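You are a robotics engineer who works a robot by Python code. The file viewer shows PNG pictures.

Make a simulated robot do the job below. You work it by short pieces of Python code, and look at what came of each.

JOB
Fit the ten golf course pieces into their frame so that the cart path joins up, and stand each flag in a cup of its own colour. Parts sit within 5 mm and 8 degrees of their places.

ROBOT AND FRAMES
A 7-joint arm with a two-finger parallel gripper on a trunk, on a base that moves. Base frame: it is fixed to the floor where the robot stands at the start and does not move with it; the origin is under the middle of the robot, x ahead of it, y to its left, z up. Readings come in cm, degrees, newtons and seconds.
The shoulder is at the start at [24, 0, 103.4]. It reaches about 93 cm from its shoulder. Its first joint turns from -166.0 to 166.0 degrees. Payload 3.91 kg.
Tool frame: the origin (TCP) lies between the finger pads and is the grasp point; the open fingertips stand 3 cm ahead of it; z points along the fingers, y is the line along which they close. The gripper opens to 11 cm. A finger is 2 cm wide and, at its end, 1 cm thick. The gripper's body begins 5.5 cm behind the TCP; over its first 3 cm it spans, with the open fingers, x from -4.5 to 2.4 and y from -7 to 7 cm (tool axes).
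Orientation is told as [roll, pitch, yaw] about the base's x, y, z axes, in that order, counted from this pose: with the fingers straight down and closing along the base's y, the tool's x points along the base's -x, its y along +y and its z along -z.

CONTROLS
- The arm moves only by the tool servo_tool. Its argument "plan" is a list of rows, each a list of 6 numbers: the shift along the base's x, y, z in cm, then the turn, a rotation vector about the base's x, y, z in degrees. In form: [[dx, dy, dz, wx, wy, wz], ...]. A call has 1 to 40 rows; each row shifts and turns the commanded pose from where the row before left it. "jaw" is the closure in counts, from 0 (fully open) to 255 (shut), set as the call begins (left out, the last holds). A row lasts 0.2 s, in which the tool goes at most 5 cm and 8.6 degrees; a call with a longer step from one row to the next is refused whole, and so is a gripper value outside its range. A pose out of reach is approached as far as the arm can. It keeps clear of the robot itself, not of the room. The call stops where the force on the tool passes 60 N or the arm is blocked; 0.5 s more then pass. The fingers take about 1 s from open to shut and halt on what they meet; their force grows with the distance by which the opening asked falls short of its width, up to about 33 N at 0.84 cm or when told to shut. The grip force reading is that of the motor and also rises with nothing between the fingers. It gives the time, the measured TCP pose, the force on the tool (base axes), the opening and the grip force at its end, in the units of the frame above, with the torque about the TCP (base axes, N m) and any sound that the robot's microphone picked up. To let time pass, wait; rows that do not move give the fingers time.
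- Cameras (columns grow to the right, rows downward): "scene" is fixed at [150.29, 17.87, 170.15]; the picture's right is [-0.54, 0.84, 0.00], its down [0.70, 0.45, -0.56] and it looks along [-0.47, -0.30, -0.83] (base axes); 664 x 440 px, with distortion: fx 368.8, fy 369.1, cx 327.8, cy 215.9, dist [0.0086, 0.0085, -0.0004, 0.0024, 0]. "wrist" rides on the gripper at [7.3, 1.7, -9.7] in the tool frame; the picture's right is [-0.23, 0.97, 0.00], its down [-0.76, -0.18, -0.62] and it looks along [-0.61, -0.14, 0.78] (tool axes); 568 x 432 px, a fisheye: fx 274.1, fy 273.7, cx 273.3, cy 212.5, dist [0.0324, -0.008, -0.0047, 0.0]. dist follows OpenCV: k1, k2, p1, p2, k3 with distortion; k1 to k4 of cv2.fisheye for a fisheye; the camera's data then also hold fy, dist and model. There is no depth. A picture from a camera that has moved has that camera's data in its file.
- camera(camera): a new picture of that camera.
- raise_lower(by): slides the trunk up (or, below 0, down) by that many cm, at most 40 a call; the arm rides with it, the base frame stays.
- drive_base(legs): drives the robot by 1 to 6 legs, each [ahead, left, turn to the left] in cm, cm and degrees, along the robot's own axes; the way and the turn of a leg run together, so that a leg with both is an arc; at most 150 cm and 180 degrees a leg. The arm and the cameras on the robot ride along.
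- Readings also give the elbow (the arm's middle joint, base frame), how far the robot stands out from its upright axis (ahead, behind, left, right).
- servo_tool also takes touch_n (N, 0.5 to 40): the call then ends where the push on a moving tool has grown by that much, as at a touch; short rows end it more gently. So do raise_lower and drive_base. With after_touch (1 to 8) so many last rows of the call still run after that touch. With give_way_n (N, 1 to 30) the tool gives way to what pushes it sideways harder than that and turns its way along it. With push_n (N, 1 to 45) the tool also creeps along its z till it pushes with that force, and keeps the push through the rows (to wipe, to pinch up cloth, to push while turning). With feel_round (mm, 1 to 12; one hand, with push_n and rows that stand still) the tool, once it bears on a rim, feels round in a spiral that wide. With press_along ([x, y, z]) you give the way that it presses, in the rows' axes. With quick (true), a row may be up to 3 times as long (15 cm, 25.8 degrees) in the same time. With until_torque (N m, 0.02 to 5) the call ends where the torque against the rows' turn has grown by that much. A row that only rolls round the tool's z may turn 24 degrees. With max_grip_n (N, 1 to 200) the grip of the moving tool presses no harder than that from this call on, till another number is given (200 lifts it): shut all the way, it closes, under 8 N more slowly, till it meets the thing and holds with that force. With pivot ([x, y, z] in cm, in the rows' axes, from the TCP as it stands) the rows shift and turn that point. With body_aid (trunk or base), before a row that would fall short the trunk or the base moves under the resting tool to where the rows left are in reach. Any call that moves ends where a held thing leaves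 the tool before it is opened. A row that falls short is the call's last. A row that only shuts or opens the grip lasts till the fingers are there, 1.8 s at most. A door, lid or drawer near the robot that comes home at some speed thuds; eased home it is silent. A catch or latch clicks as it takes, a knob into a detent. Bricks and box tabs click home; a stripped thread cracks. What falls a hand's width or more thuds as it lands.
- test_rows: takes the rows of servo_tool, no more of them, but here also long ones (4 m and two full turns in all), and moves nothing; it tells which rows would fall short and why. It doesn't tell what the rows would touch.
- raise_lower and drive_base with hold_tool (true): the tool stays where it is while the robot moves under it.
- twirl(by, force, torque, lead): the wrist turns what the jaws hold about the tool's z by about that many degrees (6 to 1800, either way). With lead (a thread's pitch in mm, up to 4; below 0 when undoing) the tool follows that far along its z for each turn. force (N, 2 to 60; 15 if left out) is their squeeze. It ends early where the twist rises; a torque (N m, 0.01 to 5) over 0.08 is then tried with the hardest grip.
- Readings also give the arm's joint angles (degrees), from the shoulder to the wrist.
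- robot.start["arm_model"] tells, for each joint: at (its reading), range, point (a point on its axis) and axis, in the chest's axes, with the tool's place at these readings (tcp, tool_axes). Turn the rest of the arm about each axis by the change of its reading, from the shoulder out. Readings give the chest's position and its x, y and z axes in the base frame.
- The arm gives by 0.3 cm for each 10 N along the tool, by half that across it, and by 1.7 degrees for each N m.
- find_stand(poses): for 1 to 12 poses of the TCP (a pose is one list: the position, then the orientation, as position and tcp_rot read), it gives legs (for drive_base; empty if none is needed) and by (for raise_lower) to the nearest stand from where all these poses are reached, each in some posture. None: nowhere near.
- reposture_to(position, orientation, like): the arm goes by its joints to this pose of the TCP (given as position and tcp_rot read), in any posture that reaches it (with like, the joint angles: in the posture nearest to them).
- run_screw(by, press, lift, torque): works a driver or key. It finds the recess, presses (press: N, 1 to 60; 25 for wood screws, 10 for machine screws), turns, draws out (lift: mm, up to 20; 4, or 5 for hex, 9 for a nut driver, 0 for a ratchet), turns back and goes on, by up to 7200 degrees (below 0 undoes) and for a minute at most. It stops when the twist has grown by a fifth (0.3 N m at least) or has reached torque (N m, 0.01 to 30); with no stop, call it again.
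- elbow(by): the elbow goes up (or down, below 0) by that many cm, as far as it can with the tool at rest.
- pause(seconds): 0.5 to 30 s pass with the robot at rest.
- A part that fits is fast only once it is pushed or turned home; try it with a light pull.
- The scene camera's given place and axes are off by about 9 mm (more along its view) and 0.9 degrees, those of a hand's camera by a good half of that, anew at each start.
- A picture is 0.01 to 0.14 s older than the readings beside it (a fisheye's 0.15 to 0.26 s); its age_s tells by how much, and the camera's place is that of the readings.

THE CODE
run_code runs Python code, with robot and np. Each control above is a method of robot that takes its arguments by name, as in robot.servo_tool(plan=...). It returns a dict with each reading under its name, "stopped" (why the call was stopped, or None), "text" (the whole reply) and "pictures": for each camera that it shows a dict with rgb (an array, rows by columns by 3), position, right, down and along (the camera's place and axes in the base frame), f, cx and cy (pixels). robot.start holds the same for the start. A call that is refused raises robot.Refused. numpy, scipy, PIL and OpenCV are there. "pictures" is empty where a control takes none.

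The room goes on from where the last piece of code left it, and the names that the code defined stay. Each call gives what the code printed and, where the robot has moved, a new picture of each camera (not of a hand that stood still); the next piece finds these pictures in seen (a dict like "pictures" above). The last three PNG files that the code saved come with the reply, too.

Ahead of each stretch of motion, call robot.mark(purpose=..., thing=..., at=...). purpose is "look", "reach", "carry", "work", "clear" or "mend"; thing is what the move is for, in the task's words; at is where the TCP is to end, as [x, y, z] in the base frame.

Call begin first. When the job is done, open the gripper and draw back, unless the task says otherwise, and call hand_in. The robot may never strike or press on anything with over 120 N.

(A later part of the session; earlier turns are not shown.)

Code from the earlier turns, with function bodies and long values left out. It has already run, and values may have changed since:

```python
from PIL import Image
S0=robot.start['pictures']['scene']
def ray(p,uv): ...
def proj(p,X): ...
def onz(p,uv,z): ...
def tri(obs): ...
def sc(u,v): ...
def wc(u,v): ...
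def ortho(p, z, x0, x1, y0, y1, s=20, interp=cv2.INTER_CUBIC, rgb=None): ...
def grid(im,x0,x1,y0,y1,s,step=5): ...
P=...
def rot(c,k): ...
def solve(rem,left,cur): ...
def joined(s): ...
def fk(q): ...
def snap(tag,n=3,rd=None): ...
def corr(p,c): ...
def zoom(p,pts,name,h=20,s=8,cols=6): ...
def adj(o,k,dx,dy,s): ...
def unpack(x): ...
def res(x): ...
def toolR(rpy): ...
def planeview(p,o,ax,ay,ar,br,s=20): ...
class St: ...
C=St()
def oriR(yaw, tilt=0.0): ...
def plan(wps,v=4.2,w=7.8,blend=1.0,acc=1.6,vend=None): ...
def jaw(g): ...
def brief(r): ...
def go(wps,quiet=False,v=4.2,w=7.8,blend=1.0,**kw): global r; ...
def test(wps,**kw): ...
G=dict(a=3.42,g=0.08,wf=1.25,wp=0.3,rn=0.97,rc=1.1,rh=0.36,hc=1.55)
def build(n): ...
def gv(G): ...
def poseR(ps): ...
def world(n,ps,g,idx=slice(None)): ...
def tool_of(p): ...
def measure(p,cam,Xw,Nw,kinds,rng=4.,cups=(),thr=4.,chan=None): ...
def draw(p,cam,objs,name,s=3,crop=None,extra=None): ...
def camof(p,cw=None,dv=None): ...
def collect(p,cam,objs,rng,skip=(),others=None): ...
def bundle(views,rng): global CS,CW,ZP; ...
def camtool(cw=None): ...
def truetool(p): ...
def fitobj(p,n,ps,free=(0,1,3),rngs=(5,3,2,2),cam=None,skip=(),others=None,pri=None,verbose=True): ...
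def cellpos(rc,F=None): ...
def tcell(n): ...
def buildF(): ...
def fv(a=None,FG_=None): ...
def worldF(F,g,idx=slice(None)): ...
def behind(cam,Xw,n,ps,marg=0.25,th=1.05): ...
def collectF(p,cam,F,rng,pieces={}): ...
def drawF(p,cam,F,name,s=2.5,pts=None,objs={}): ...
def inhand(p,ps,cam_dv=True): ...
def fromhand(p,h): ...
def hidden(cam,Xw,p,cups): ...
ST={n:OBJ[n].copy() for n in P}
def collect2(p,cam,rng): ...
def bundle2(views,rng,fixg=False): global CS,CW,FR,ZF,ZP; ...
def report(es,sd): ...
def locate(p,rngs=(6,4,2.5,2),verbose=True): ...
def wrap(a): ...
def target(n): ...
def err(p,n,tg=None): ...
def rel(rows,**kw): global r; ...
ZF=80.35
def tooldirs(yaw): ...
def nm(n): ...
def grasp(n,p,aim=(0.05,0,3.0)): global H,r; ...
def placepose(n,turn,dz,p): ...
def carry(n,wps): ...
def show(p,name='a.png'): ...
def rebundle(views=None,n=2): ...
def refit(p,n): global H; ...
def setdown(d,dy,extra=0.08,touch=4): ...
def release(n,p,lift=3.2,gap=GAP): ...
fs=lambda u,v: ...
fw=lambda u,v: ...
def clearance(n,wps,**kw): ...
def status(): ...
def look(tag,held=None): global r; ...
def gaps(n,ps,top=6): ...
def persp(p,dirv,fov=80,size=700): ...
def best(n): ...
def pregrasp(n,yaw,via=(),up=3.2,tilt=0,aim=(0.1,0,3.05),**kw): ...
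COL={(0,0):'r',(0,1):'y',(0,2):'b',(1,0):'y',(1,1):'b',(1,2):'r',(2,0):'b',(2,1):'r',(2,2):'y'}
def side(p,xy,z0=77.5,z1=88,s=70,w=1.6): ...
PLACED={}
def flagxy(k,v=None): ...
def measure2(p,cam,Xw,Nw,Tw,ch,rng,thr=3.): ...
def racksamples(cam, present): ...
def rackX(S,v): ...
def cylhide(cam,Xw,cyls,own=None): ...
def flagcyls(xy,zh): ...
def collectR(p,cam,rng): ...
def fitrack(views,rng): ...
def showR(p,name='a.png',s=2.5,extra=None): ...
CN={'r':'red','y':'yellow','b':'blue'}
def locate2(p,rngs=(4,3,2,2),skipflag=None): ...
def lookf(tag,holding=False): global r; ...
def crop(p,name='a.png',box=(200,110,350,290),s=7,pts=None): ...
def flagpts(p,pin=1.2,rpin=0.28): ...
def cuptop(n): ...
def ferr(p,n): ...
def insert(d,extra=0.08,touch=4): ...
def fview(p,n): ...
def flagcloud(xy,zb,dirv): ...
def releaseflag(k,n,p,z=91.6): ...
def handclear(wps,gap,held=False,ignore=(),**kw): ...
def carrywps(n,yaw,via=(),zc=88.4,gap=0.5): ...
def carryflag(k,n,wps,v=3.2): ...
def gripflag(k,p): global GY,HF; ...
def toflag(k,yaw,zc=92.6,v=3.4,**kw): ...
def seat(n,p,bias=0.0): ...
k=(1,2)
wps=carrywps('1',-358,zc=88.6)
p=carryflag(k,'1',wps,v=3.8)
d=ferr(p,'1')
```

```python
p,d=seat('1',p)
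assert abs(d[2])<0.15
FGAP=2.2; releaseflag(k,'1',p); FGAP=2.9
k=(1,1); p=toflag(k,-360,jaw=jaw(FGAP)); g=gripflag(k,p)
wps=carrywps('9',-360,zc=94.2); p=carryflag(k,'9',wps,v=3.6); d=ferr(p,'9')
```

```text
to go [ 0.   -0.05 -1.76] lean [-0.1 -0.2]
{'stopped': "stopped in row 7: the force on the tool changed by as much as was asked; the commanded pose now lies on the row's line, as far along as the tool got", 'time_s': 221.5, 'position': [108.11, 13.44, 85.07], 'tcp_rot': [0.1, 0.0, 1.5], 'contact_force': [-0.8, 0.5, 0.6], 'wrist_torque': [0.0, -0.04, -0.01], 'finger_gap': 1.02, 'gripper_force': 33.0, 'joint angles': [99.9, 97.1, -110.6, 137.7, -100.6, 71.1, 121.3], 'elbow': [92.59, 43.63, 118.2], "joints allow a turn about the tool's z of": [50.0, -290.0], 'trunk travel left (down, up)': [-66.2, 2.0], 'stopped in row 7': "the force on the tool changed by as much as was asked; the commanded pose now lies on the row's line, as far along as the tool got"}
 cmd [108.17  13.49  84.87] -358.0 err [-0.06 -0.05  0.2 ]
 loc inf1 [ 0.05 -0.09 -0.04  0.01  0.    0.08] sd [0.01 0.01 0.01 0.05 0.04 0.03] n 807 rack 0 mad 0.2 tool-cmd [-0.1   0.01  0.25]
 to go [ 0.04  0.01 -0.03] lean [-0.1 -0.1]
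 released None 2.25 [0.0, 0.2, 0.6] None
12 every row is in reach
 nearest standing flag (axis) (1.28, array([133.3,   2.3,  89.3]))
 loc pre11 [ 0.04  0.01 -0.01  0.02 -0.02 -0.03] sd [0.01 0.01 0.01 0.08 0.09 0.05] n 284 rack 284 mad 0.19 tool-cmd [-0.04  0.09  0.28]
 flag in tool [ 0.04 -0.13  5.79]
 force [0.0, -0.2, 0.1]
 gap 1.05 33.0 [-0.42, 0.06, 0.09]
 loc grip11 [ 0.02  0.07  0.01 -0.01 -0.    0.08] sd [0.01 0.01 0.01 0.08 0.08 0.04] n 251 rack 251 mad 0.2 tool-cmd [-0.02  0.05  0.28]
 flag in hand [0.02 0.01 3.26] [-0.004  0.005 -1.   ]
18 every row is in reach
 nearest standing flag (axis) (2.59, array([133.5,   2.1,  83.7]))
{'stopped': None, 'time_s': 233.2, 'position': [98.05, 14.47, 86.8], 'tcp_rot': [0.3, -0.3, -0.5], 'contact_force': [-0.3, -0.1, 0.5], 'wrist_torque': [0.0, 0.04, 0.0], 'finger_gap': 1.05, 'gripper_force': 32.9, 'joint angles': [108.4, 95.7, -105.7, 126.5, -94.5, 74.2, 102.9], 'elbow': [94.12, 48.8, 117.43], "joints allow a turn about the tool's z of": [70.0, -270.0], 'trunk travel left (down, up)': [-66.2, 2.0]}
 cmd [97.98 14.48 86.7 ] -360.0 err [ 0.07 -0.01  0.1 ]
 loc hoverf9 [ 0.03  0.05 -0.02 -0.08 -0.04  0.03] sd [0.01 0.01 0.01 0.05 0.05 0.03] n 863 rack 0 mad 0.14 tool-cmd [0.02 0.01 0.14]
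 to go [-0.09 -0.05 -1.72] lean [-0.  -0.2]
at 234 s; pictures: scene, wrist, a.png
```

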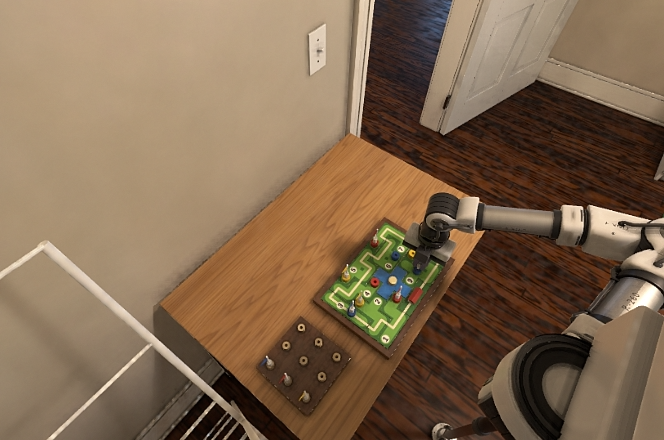

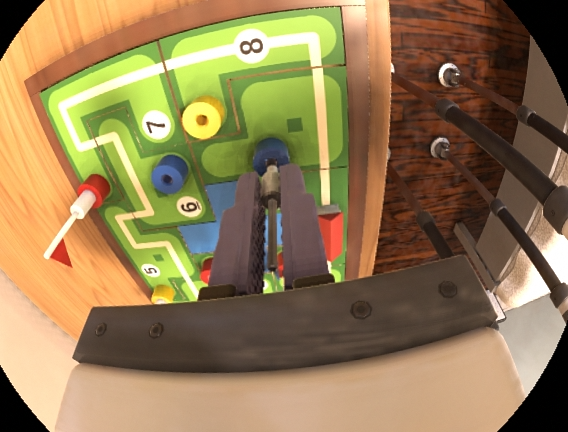

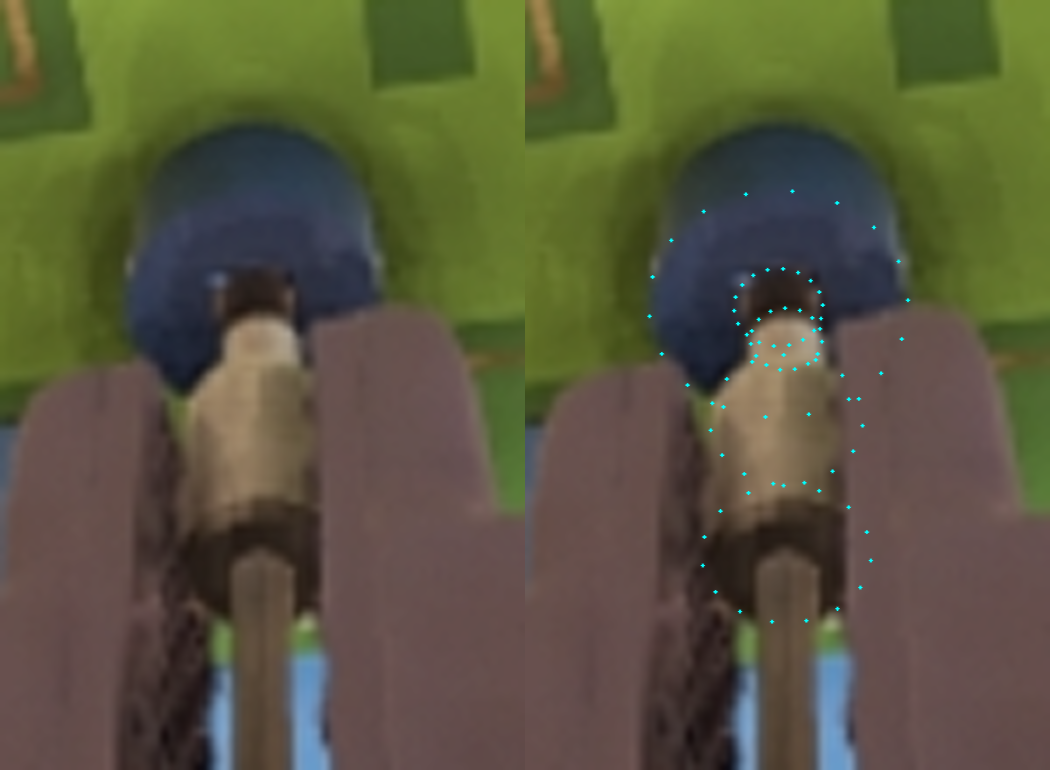

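```python
p,d=seat('9',p)
assert abs(d[2])<0.15
releaseflag(k,'9',p)
k=(2,1); p=toflag(k,-356); g=gripflag(k,p)
wps=carrywps('4',-356,zc=94.2); p=carryflag(k,'4',wps,v=3.6); d=ferr(p,'4')
```

```text
to go [-0.09 -0.05 -1.72] lean [-0.  -0.2]
{'stopped': "stopped in row 5: the force on the tool changed by as much as was asked; the commanded pose now lies on the row's line, as far along as the tool got", 'time_s': 235.1, 'position': [97.9, 14.35, 86.17], 'tcp_rot': [0.2, -0.3, -0.5], 'contact_force': [-0.4, 0.3, 0.6], 'wrist_torque': [0.0, -0.02, 0.0], 'finger_gap': 1.05, 'gripper_force': 33.2, 'joint angles': [108.1, 95.3, -106.4, 125.9, -95.1, 73.8, 102.7], 'elbow': [93.76, 48.84, 117.1], "joints allow a turn about the tool's z of": [70.0, -270.0], 'trunk travel left (down, up)': [-66.3, 1.9], 'stopped in row 5': "the force on the tool changed by as much as was asked; the commanded pose now lies on the row's line, as far along as the tool got"}
 cmd [97.89 14.43 84.93] -360.0 err [ 0.01 -0.08  1.24]
 loc inf9 [-0.02  0.06 -0.02  0.06  0.03 -0.05] sd [0.01 0.01 0.01 0.05 0.05 0.03] n 840 rack 0 mad 0.15 tool-cmd [-0.06 -0.05  1.32]
 to go [ 0.08  0.06 -1.13] lean [-0.  -0.2]
Traceback (most recent call last):
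  File "code81", line 3, in <module>
    assert abs(d[2])<0.15
           ^^^^^^^^^^^^^^
AssertionError
at 236 s; pictures: scene, wrist, a.png
```

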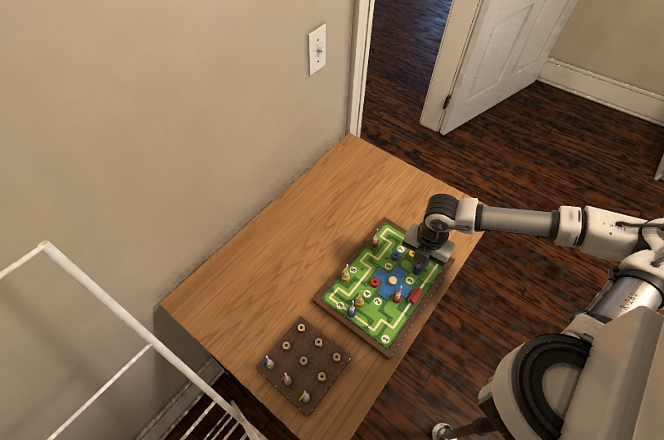

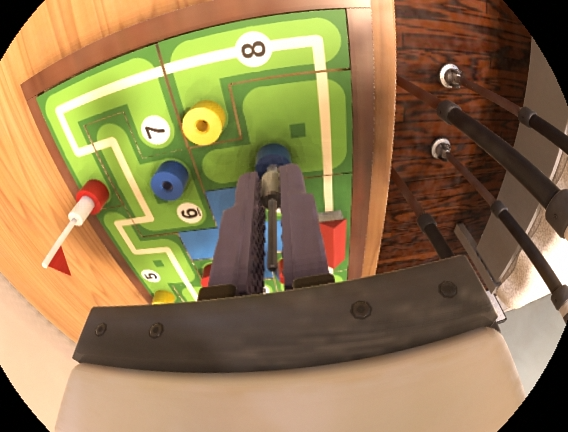

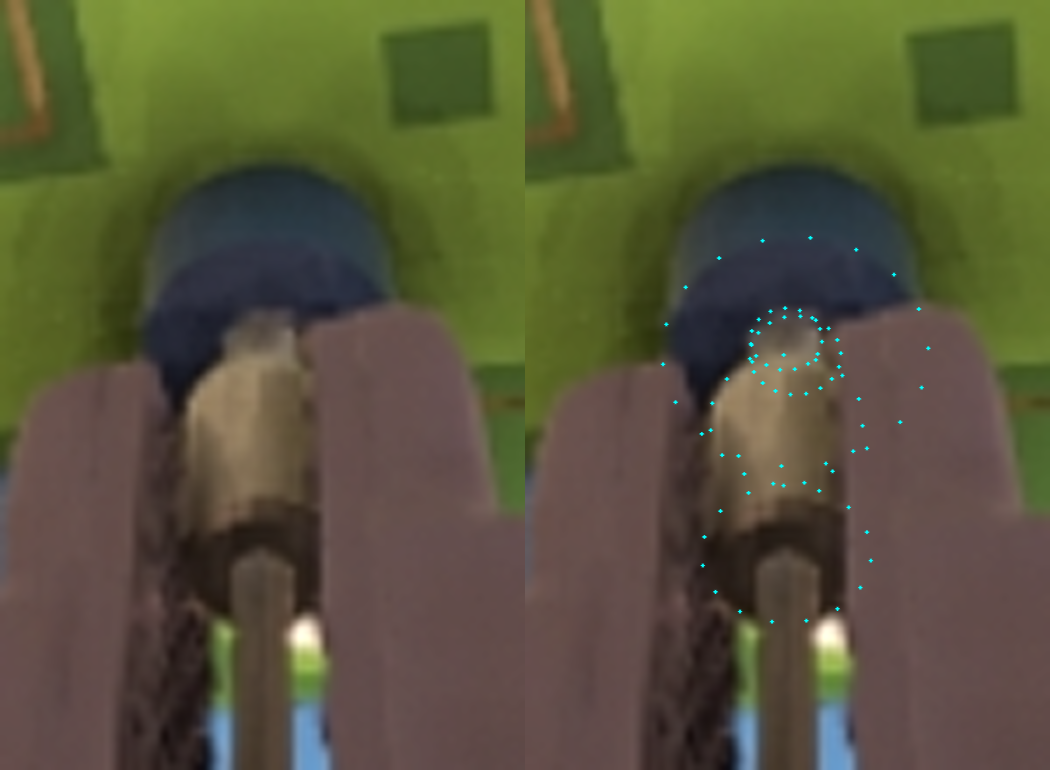

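```python
def reseat(k,n,p,d):
    C.p[2]=truetool(p)[0][2]-0.22; c=cuptop(n)
    robot.mark(purpose='mend',thing=CN[COL[k]]+' flag',at=[float(c[0]),float(c[1]),85.0])
    rest=d[2]-0.05-0.12
    rel([[d[0],d[1],0.12,0,0,0]]+[[0,0,rest*f,0,0,0] for f in(0.15,0.22,0.27,0.24,0.12)],touch_n=4)
    p=lookf('inf'+n+'b',True); d=ferr(p,n); fview(p,n); return p,d
p,d=reseat(k,'9',p,d)
```

```text
{'stopped': None, 'time_s': 237.2, 'position': [98.01, 14.44, 85.02], 'tcp_rot': [0.2, -0.2, -0.4], 'contact_force': [-0.5, -0.8, 2.1], 'wrist_torque': [-0.01, 0.02, 0.01], 'finger_gap': 1.05, 'gripper_force': 32.8, 'joint angles': [107.8, 94.4, -107.9, 125.6, -96.7, 73.0, 103.1], 'elbow': [93.77, 48.53, 116.56], "joints allow a turn about the tool's z of": [70.0, -270.0], 'trunk travel left (down, up)': [-66.3, 1.9]}
 cmd [97.97 14.49 84.85] -360.0 err [ 0.04 -0.05  0.17]
 loc inf9b [ 0.01  0.02 -0.04 -0.1  -0.04  0.08] sd [0.01 0.01 0.01 0.04 0.04 0.03] n 839 rack 0 mad 0.15 tool-cmd [-0.06 -0.06  0.26]
 to go [0.   0.02 0.01] lean [ 0.  -0.1]
at 238 s; pictures: scene, wrist, a.png
```

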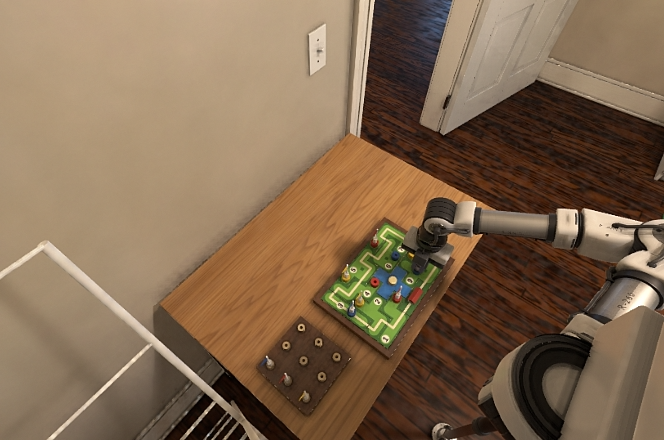

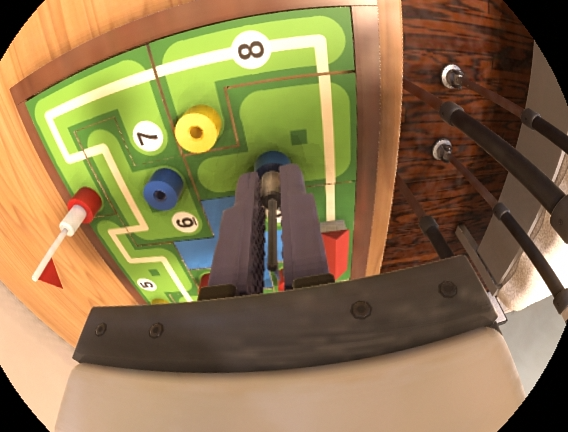

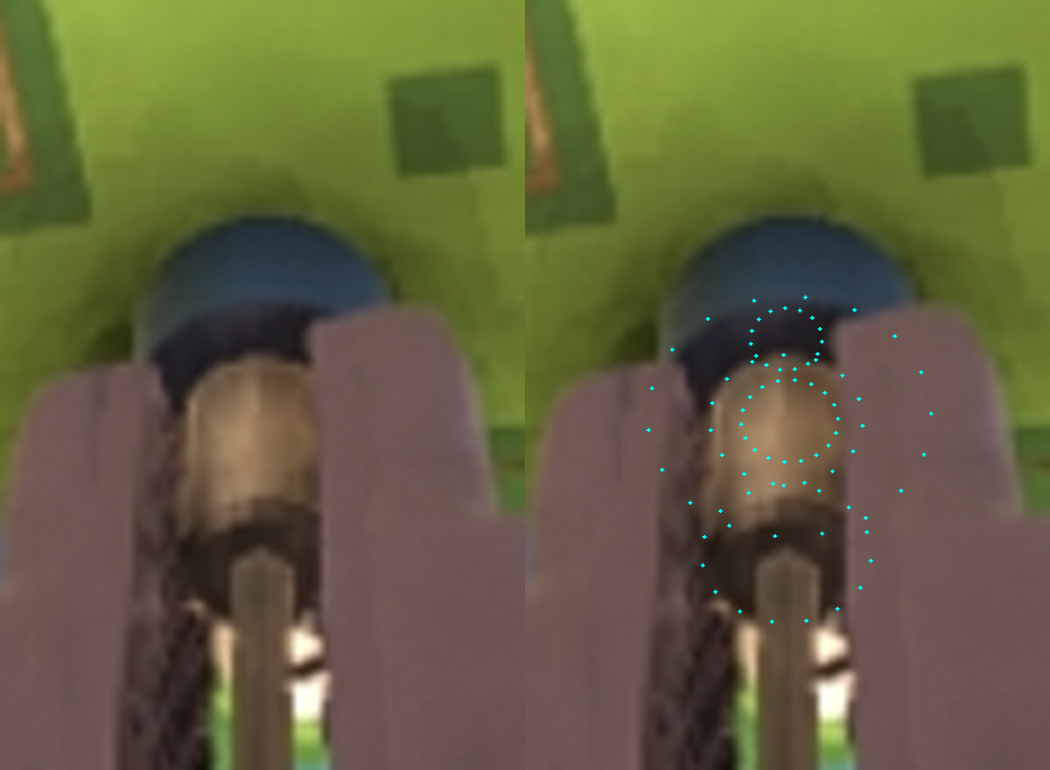

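```python
def seat(n,p):
    d=ferr(p,n); insert(d+[0.03,0.01,0],extra=0.05)
    p=lookf('inf'+n,True); d=ferr(p,n); fview(p,n); return p,d
releaseflag(k,'9',p)
k=(2,1); p=toflag(k,-356); g=gripflag(k,p)
wps=carrywps('4',-356,zc=94.2); p=carryflag(k,'4',wps,v=3.6); d=ferr(p,'4')
```

```text
released None 2.85 [0.5, -0.3, -0.8] None
17 every row is in reach
 nearest standing flag (axis) (1.23, array([138.8,   1.8,  89.2]))
 loc pre21 [ 0.15  0.14  0.    0.01 -0.    0.07] sd [0.01 0.01 0.02 0.08 0.09 0.05] n 262 rack 262 mad 0.19 tool-cmd [ 0.09 -0.01  0.26]
 flag in tool [ 0.13 -0.02  5.77]
 force [0.5, -0.3, -0.4]
 gap 1.02 32.8 [-0.4, 0.2, -0.02]
 loc grip21 [0.1  0.12 0.18 0.04 0.01 0.13] sd [0.01 0.01 0.01 0.08 0.08 0.05] n 230 rack 230 mad 0.21 tool-cmd [0.07 0.01 0.28]
 flag in hand [-0.02 -0.04  3.29] [ 0.003  0.001 -1.   ]
16 every row is in reach
 nearest standing flag (axis) (2.08, array([114.4,   5.7,  94.4]))
{'stopped': None, 'time_s': 249.6, 'position': [107.48, 6.9, 86.91], 'tcp_rot': [0.1, -0.2, 3.6], 'contact_force': [-0.3, -0.1, 0.3], 'wrist_torque': [0.0, 0.02, -0.01], 'finger_gap': 1.02, 'gripper_force': 32.4, 'joint angles': [91.2, 94.6, -104.7, 128.4, -95.5, 75.7, 118.1], 'elbow': [91.79, 37.8, 116.59], "joints allow a turn about the tool's z of": [50.0, -290.0], 'trunk travel left (down, up)': [-66.3, 1.9]}
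 cmd [107.44   6.81  86.72] -356.0 err [0.04 0.09 0.19]
 loc hoverf4 [-0.02 -0.   -0.09  0.05 -0.01  0.02] sd [0.01 0.01 0.01 0.05 0.05 0.03] n 724 rack 0 mad 0.19 tool-cmd [-0.06  0.02  0.26]
 to go [-0.01 -0.04 -1.84] lean [-0.3 -0.1]
at 250 s; pictures: scene, wrist, a.png
```

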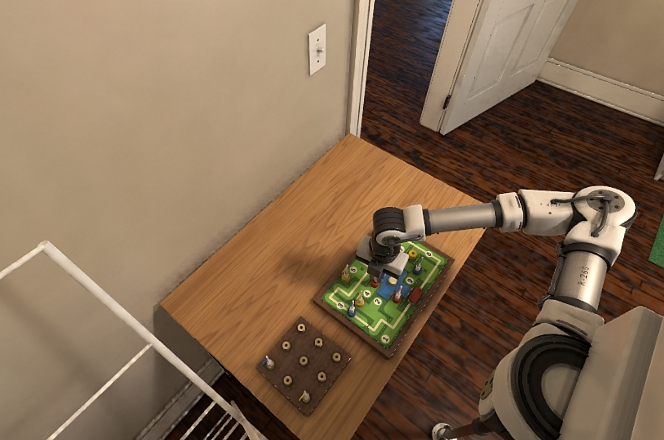

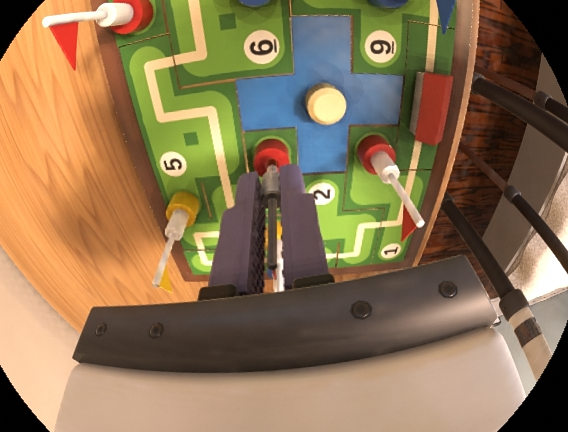

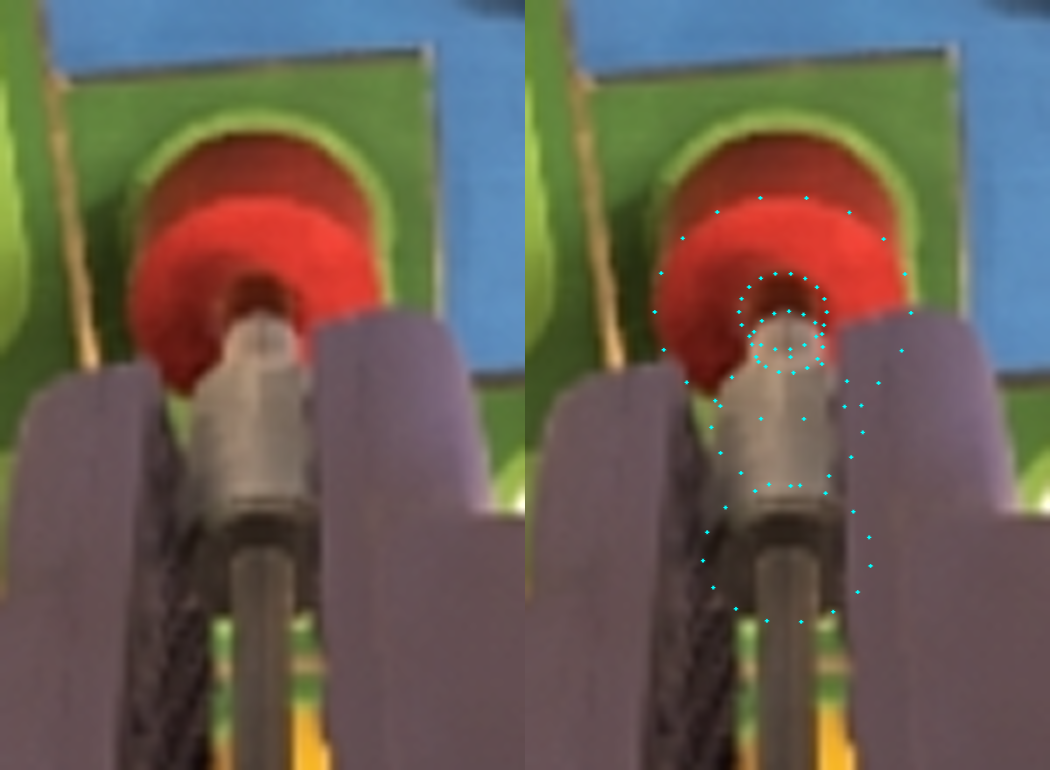

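```python
p,d=seat('4',p)
assert abs(d[2])<0.15
releaseflag(k,'4',p)
k=(2,0); p=toflag(k,-358); g=gripflag(k,p)
wps=carrywps('6',-358,zc=94.2); p=carryflag(k,'6',wps,v=3.6); d=ferr(p,'6')
```

```text
to go [-0.01 -0.04 -1.84] lean [-0.3 -0.1]
{'stopped': "stopped in row 7: the force on the tool changed by as much as was asked; the commanded pose now lies on the row's line, as far along as the tool got", 'time_s': 252.3, 'position': [107.53, 6.71, 85.12], 'tcp_rot': [0.2, -0.2, 3.6], 'contact_force': [0.2, 1.4, -0.2], 'wrist_torque': [0.02, 0.04, 0.0], 'finger_gap': 1.03, 'gripper_force': 32.9, 'joint angles': [90.5, 93.2, -107.0, 127.6, -97.9, 74.6, 118.5], 'elbow': [92.0, 37.92, 115.62], "joints allow a turn about the tool's z of": [50.0, -290.0], 'trunk travel left (down, up)': [-66.1, 2.1], 'stopped in row 7': "the force on the tool changed by as much as was asked; the commanded pose now lies on the row's line, as far along as the tool got"}
 cmd [107.46   6.78  84.84] -356.0 err [ 0.07 -0.07  0.28]
 loc inf4 [ 0.04  0.08 -0.1   0.01 -0.08  0.04] sd [0.01 0.01 0.01 0.04 0.05 0.03] n 669 rack 0 mad 0.19 tool-cmd [-0.03 -0.03  0.34]
 to go [-0.05  0.03 -0.03] lean [-0.3 -0.1]
 released None 2.83 [0.3, -0.3, 0.1] None
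14 every row is in reach
 nearest standing flag (axis) (1.26, array([138.2,  -3.7,  89.1]))
 loc pre20 [ 0.14  0.07  0.09  0.02 -0.04  0.02] sd [0.01 0.01 0.02 0.08 0.09 0.05] n 250 rack 250 mad 0.19 tool-cmd [ 0.12 -0.03  0.37]
 flag in tool [ 0.21 -0.01  5.89]
 force [-0.5, 0.2, 0.2]
 gap 1.05 32.8 [-0.01, 0.05, 0.37]
 loc grip20 [ 0.01  0.07  0.09 -0.   -0.01  0.06] sd [0.01 0.01 0.02 0.08 0.09 0.05] n 218 rack 218 mad 0.21 tool-cmd [0.08 0.05 0.33]
 flag in hand [-0.05 -0.1   3.21] [-0.002  0.    -1.   ]
19 every row is in reach
 nearest standing flag (axis) (2.76, array([107. ,   4.9,  94.4]))
{'stopped': None, 'time_s': 264.8, 'position': [97.46, 7.5, 86.75], 'tcp_rot': [0.0, -0.1, 1.7], 'contact_force': [0.2, -0.7, 0.5], 'wrist_torque': [0.01, -0.01, 0.0], 'finger_gap': 1.05, 'gripper_force': 33.2, 'joint angles': [97.8, 92.8, -103.7, 117.0, -93.7, 76.6, 102.3], 'elbow': [92.23, 42.25, 116.12], "joints allow a turn about the tool's z of": [70.0, -270.0], 'trunk travel left (down, up)': [-66.4, 1.9]}
 cmd [97.25  7.7  86.65] -358.0 err [ 0.21 -0.2   0.1 ]
 loc hoverf6 [ 0.05  0.07 -0.09  0.01 -0.12 -0.05] sd [0.01 0.01 0.01 0.05 0.06 0.03] n 756 rack 0 mad 0.2 tool-cmd [ 0.07 -0.12  0.17]
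 to go [-0.13  0.1  -1.75] lean [0. 0.]
at 265 s; pictures: scene, wrist, a.png
```

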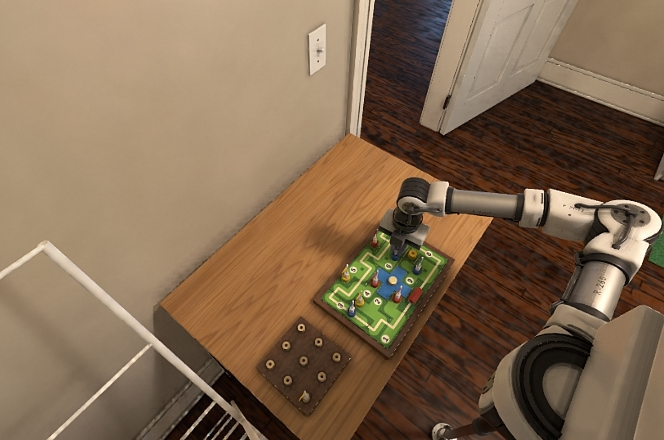

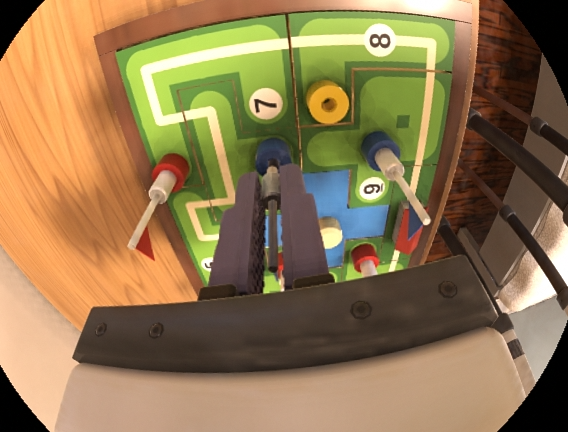

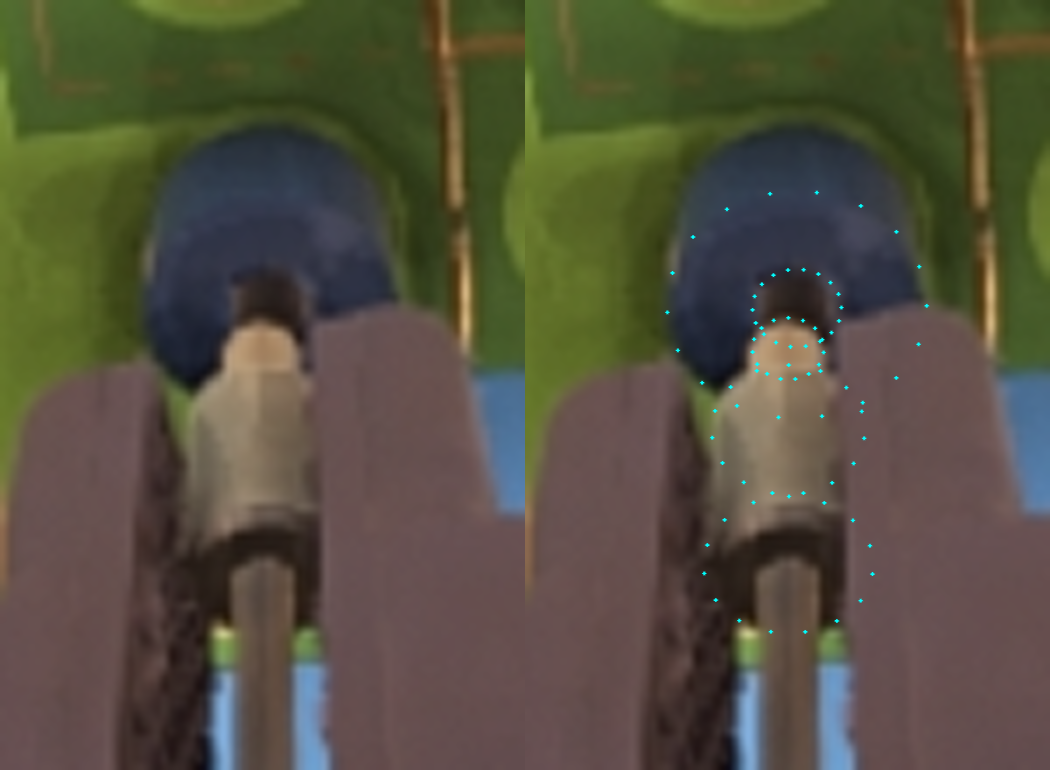

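```python
def near(n,p,f=0.7):
    d=ferr(p,n); rel([[d[0]*f,d[1]*f,-0.2,0,0,0],[0,0,d[2]+1.32+0.2,0,0,0]])
    return lookf('near'+n,True)
def finish(n,p):
    d=ferr(p,n); rest=d[2]-0.05+0.05
    rel([[d[0],d[1],-0.05,0,0,0]]+[[0,0,rest*f,0,0,0] for f in(0.18,0.24,0.26,0.21,0.11)],touch_n=4)
    p=lookf('inf'+n,True); d=ferr(p,n); fview(p,n); return p,d
p=near('6',p); p,d=finish('6',p)
```

```text
to go [-0.13  0.1  -1.75] lean [0. 0.]
{'stopped': None, 'time_s': 266.1, 'position': [97.33, 7.71, 86.33], 'tcp_rot': [0.0, -0.1, 1.7], 'contact_force': [-0.1, -0.1, 0.5], 'wrist_torque': [-0.03, -0.03, -0.02], 'finger_gap': 1.05, 'gripper_force': 33.8, 'joint angles': [97.9, 92.5, -104.2, 117.0, -94.1, 76.2, 102.1], 'elbow': [92.15, 42.45, 115.7], "joints allow a turn about the tool's z of": [70.0, -270.0], 'trunk travel left (down, up)': [-66.4, 1.9]}
 cmd [97.16  7.77 86.22] -358.0 err [ 0.17 -0.06  0.11]
 loc near6 [ 0.07 -0.06 -0.02 -0.01  0.01  0.  ] sd [0.01 0.01 0.01 0.05 0.06 0.03] n 747 rack 0 mad 0.19 tool-cmd [ 0.09 -0.08  0.16]
 to go [-0.06 -0.01 -1.31] lean [-0.  0.]
{'stopped': None, 'time_s': 268.0, 'position': [97.16, 7.63, 85.02], 'tcp_rot': [0.0, -0.1, 1.7], 'contact_force': [1.1, 0.6, 0.3], 'wrist_torque': [-0.01, 0.0, -0.02], 'finger_gap': 1.05, 'gripper_force': 33.1, 'joint angles': [97.5, 91.5, -105.6, 116.3, -95.5, 75.3, 102.1], 'elbow': [92.13, 42.18, 115.06], "joints allow a turn about the tool's z of": [70.0, -270.0], 'trunk travel left (down, up)': [-66.4, 1.9]}
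 cmd [97.1   7.76 84.86] -358.0 err [ 0.06 -0.13  0.16]
 loc inf6 [ 0.01 -0.11  0.06 -0.07 -0.01  0.07] sd [0.01 0.01 0.01 0.04 0.06 0.03] n 704 rack 0 mad 0.2 tool-cmd [ 0.07 -0.11  0.23]
 to go [ 0.02  0.04 -0.02] lean [0. 0.]
at 268 s; pictures: scene, wrist, a.png
```

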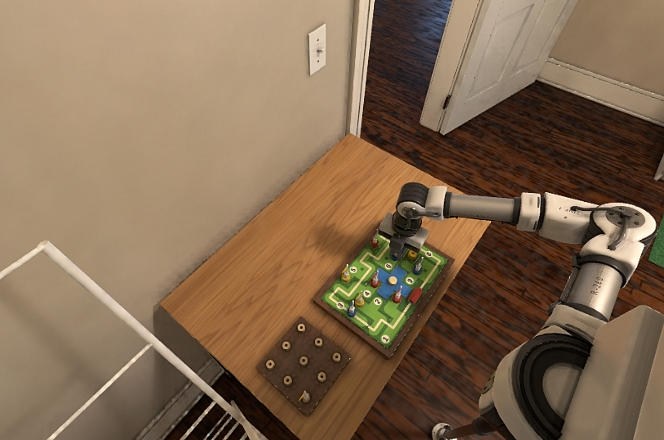

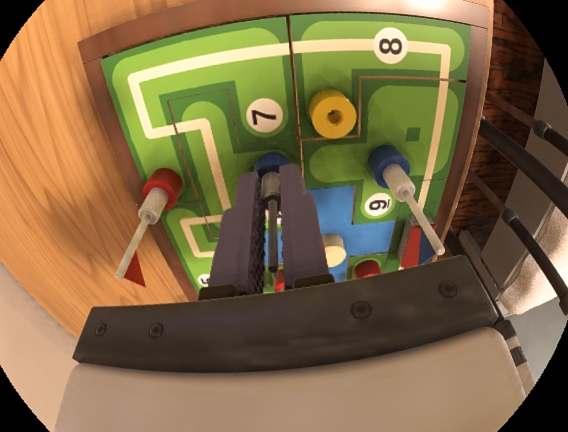

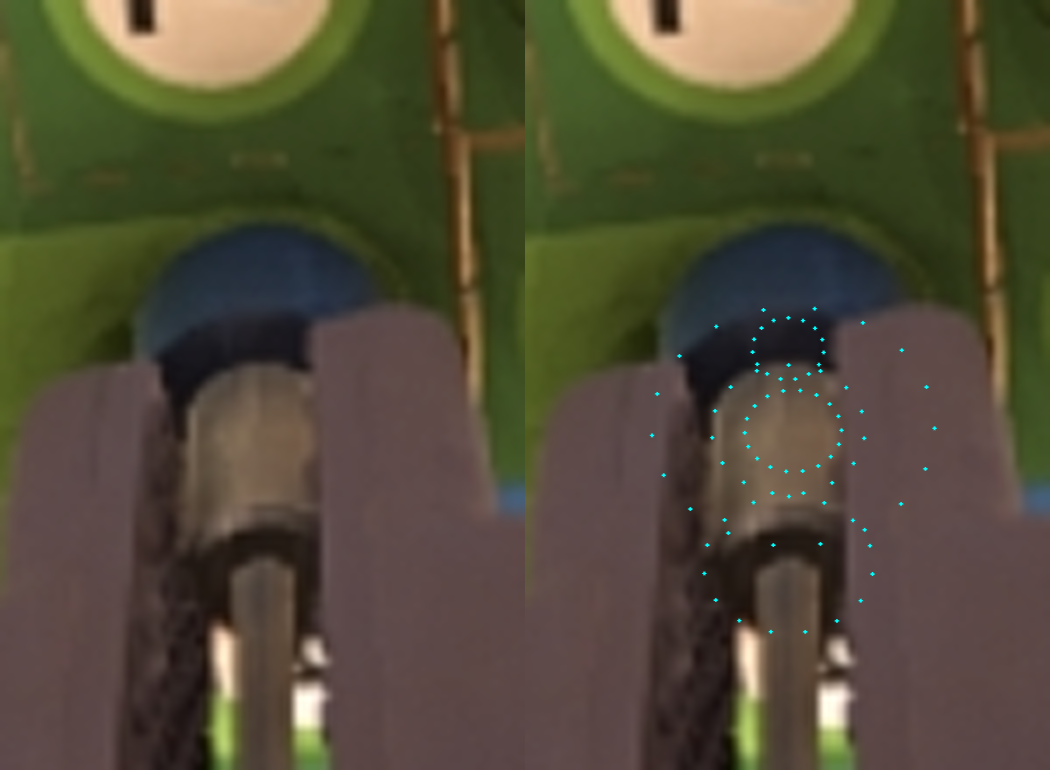

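```python
releaseflag(k,'6',p)
k=(2,2); p=toflag(k,-350); g=gripflag(k,p)
OFF=np.array([0.02,-0.05,0.18])
wps=carrywps('8',-358,zc=94.2); p=carryflag(k,'8',wps,v=3.6); d=ferr(p,'8')
```

```text
released None 2.94 [-0.1, -0.5, -0.2] None
17 every row is in reach
 nearest standing flag (axis) (1.13, array([139.5,   7.2,  88.2]))
 loc pre22 [ 0.02 -0.02  0.13 -0.02 -0.02  0.06] sd [0.01 0.01 0.02 0.09 0.09 0.05] n 245 rack 245 mad 0.18 tool-cmd [0.14 0.1  0.32]
 flag in tool [ 0.21 -0.11  5.83]
 force [0.2, 0.9, 0.9]
 gap 1.04 33.0 [0.19, 0.08, 0.06]
 loc grip22 [ 0.12  0.06  0.08  0.   -0.01  0.09] sd [0.01 0.01 0.02 0.09 0.09 0.06] n 205 rack 205 mad 0.21 tool-cmd [0.12 0.06 0.32]
 flag in hand [-0.02  0.01  3.27] [-0.     0.003 -1.   ]
20 every row is in reach
 nearest standing flag (axis) (2.59, array([94.2, 11.3, 88. ]))
{'stopped': None, 'time_s': 281.4, 'position': [94.33, 11.36, 86.94], 'tcp_rot': [0.0, -0.1, 2.0], 'contact_force': [0.7, -0.1, -1.0], 'wrist_torque': [-0.01, 0.02, 0.0], 'finger_gap': 1.04, 'gripper_force': 33.0, 'joint angles': [104.8, 91.7, -102.6, 117.5, -94.2, 78.1, 95.5], 'elbow': [93.44, 46.61, 115.03], "joints allow a turn about the tool's z of": [80.0, -260.0], 'trunk travel left (down, up)': [-66.4, 1.9]}
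 cmd [94.15 11.4  86.74] -358.0 err [ 0.18 -0.04  0.2 ]
 loc hoverf8 [ 0.03 -0.02  0.   -0.02  0.03 -0.  ] sd [0.01 0.01 0.01 0.05 0.06 0.03] n 611 rack 0 mad 0.14 tool-cmd [ 0.11 -0.04  0.2 ]
 to go [-0.09 -0.01 -1.82] lean [-0.1  0. ]
at 282 s; pictures: scene, wrist, a.png
```

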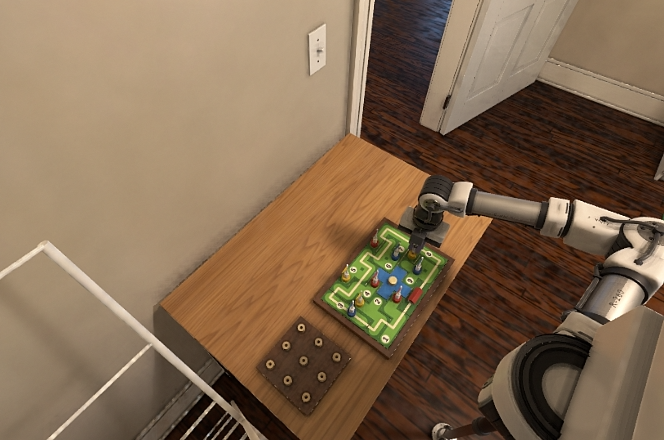

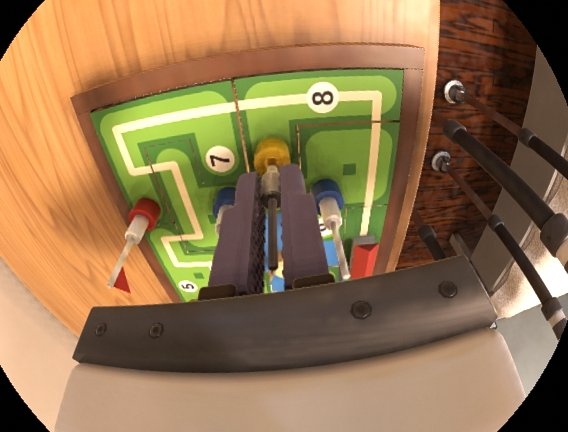

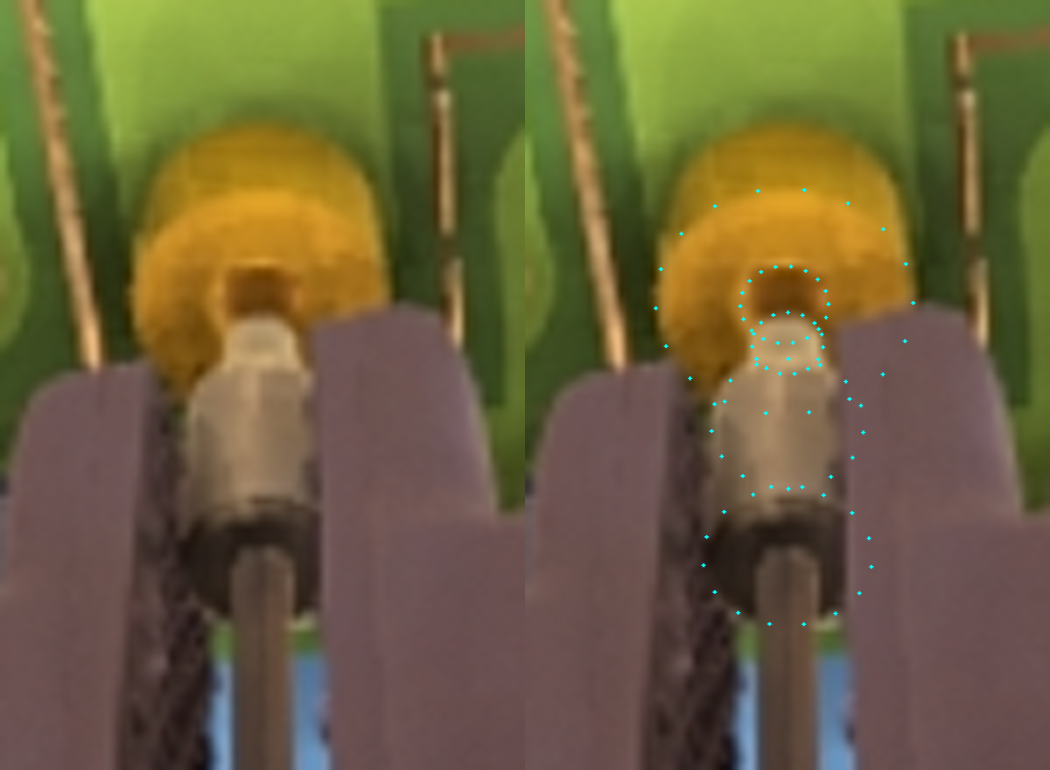

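```python
p,d=seat('8',p)
```

```text
to go [-0.09 -0.01 -1.82] lean [-0.1  0. ]
{'stopped': None, 'time_s': 283.6, 'position': [94.13, 11.45, 84.99], 'tcp_rot': [0.0, -0.1, 2.0], 'contact_force': [-0.1, -0.4, 0.1], 'wrist_torque': [-0.01, 0.01, -0.02], 'finger_gap': 1.04, 'gripper_force': 32.4, 'joint angles': [104.4, 90.4, -104.6, 116.6, -96.1, 76.8, 95.3], 'elbow': [93.15, 46.4, 113.88], "joints allow a turn about the tool's z of": [90.0, -260.0], 'trunk travel left (down, up)': [-66.4, 1.9]}
 cmd [94.09 11.4  84.88] -358.0 err [0.04 0.05 0.11]
 loc inf8 [ 0.08 -0.    0.04 -0.07  0.02 -0.07] sd [0.01 0.01 0.01 0.05 0.06 0.03] n 576 rack 0 mad 0.16 tool-cmd [ 0.07 -0.05  0.24]
 to go [ 0.01 -0.    0.01] lean [-0.1  0. ]
at 284 s; pictures: scene, wrist, a.png
```

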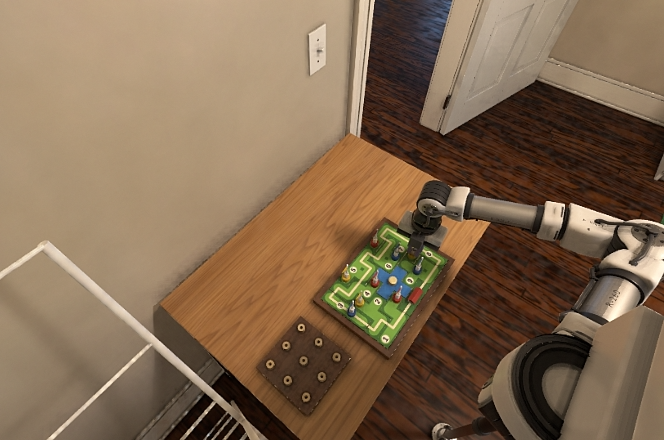

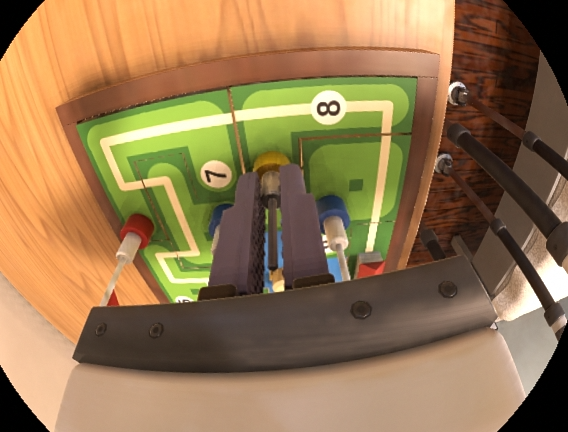

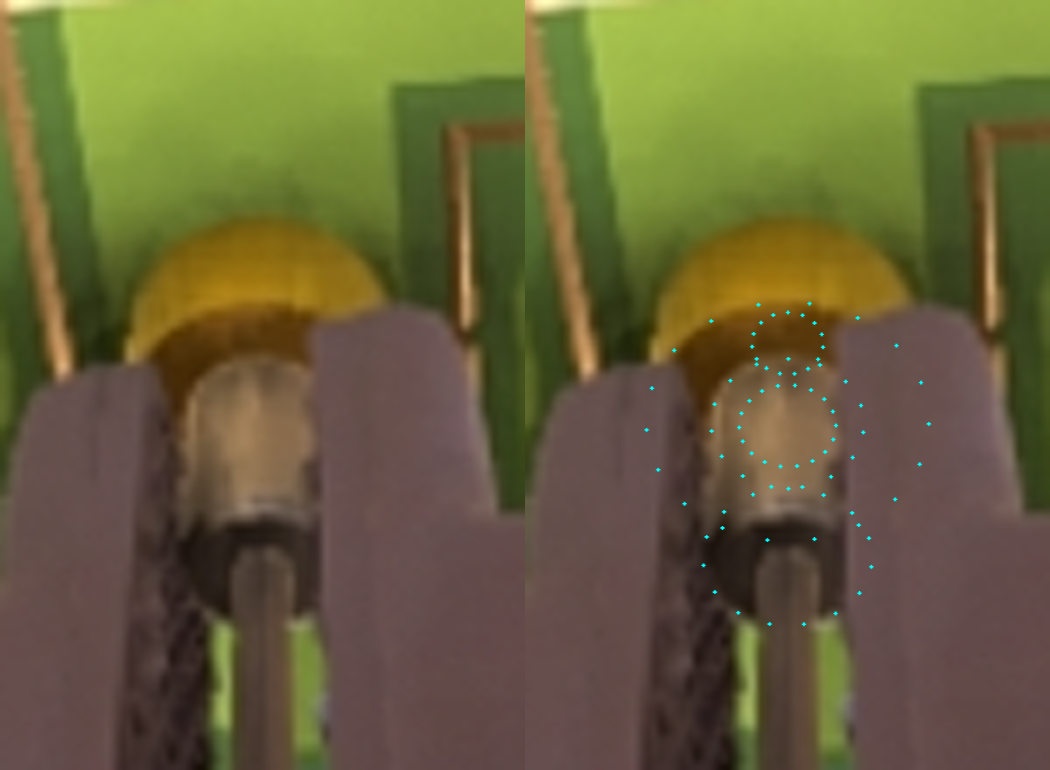

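```python
releaseflag(k,'8',p)
robot.mark(purpose='clear',thing='golf course',at=[92,11,103])
wps=[(92,11,103,-358,0)]; test(wps); go(wps,jaw=0)
pf=lookf('final')
Image.fromarray(pf['rgb'][60:320,110:470]).resize((1440,1040),Image.LANCZOS).save('a.png')
acc=np.mean([robot.camera(camera='scene')['pictures']['scene']['rgb'].astype(float) for _ in range(6)],0).round().astype(np.uint8)
SF=dict(S0,rgb=acc); Image.fromarray(acc[205:370,300:465]).resize((1155,1155),Image.LANCZOS).save('b.png')
for n in P:
    try:
        q=fitobj(pf,n,ST[n+'f'],free=(0,1,3),rngs=(2,2),skip=('cupw','out','hole'),verbose=False,others={m:ST[m+'f'] for m in P}); t_=target(n)
        print(n,'off cm',(q[:2]-t_[:2]).round(2),'deg',round(wrap(q[3]-t_[3]),2))
    except Exception as ex: print(n,'hidden here; earlier',(ST[n+'f']-target(n))[:2].round(2))
tops=np.array([np.r_[ST[n+'f'][:2],ZF+G['hc']+6.05] for n in PLACED])
Image.fromarray(crop(pf,None,(110,60,470,320),4,tops)).save('c.png')
```

```text
released None 2.94 [-0.3, -0.4, 0.2] None
5 every row is in reach
{'stopped': None, 'time_s': 287.1, 'position': [91.99, 10.95, 103.18], 'tcp_rot': [-0.3, -0.1, 2.0], 'contact_force': [-0.4, -0.6, 0.5], 'wrist_torque': [0.0, -0.02, -0.01], 'finger_gap': 10.92, 'gripper_force': 0.1, 'joint angles': [106.1, 102.5, -85.1, 113.0, -76.5, 89.4, 90.1], 'elbow': [93.93, 47.25, 123.04], "joints allow a turn about the tool's z of": [80.0, -260.0], 'trunk travel left (down, up)': [-66.4, 1.9]}
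 cmd [ 92.  11. 103.] -358.0 err [-0.01 -0.05  0.18]
 loc final [ 0.02  0.04 -0.06 -0.03 -0.04  0.07] sd [0.02 0.03 0.02 0.07 0.05 0.03] n 1125 rack 37 mad 0.19 tool-cmd [-0.01 -0.08  0.11]
8 off cm [-0.05 -0.01] deg -0.09
7 off cm [ 0.07 -0.05] deg 0.31
2 off cm [-0.    0.03] deg 0.1
5 off cm [-0.01  0.06] deg -0.22
9 off cm [0.03 0.03] deg 0.07
4 off cm [-0.07  0.06] deg 0.04
3 off cm [ 0.07 -0.1 ] deg 0.32
1 off cm [-0.05  0.01] deg -0.23
6 off cm [-0.03  0.01] deg 0.55
P off cm [-0.1   0.01] deg -0.08
at 288 s; pictures: scene, wrist, a.png, b.png, c.png
```

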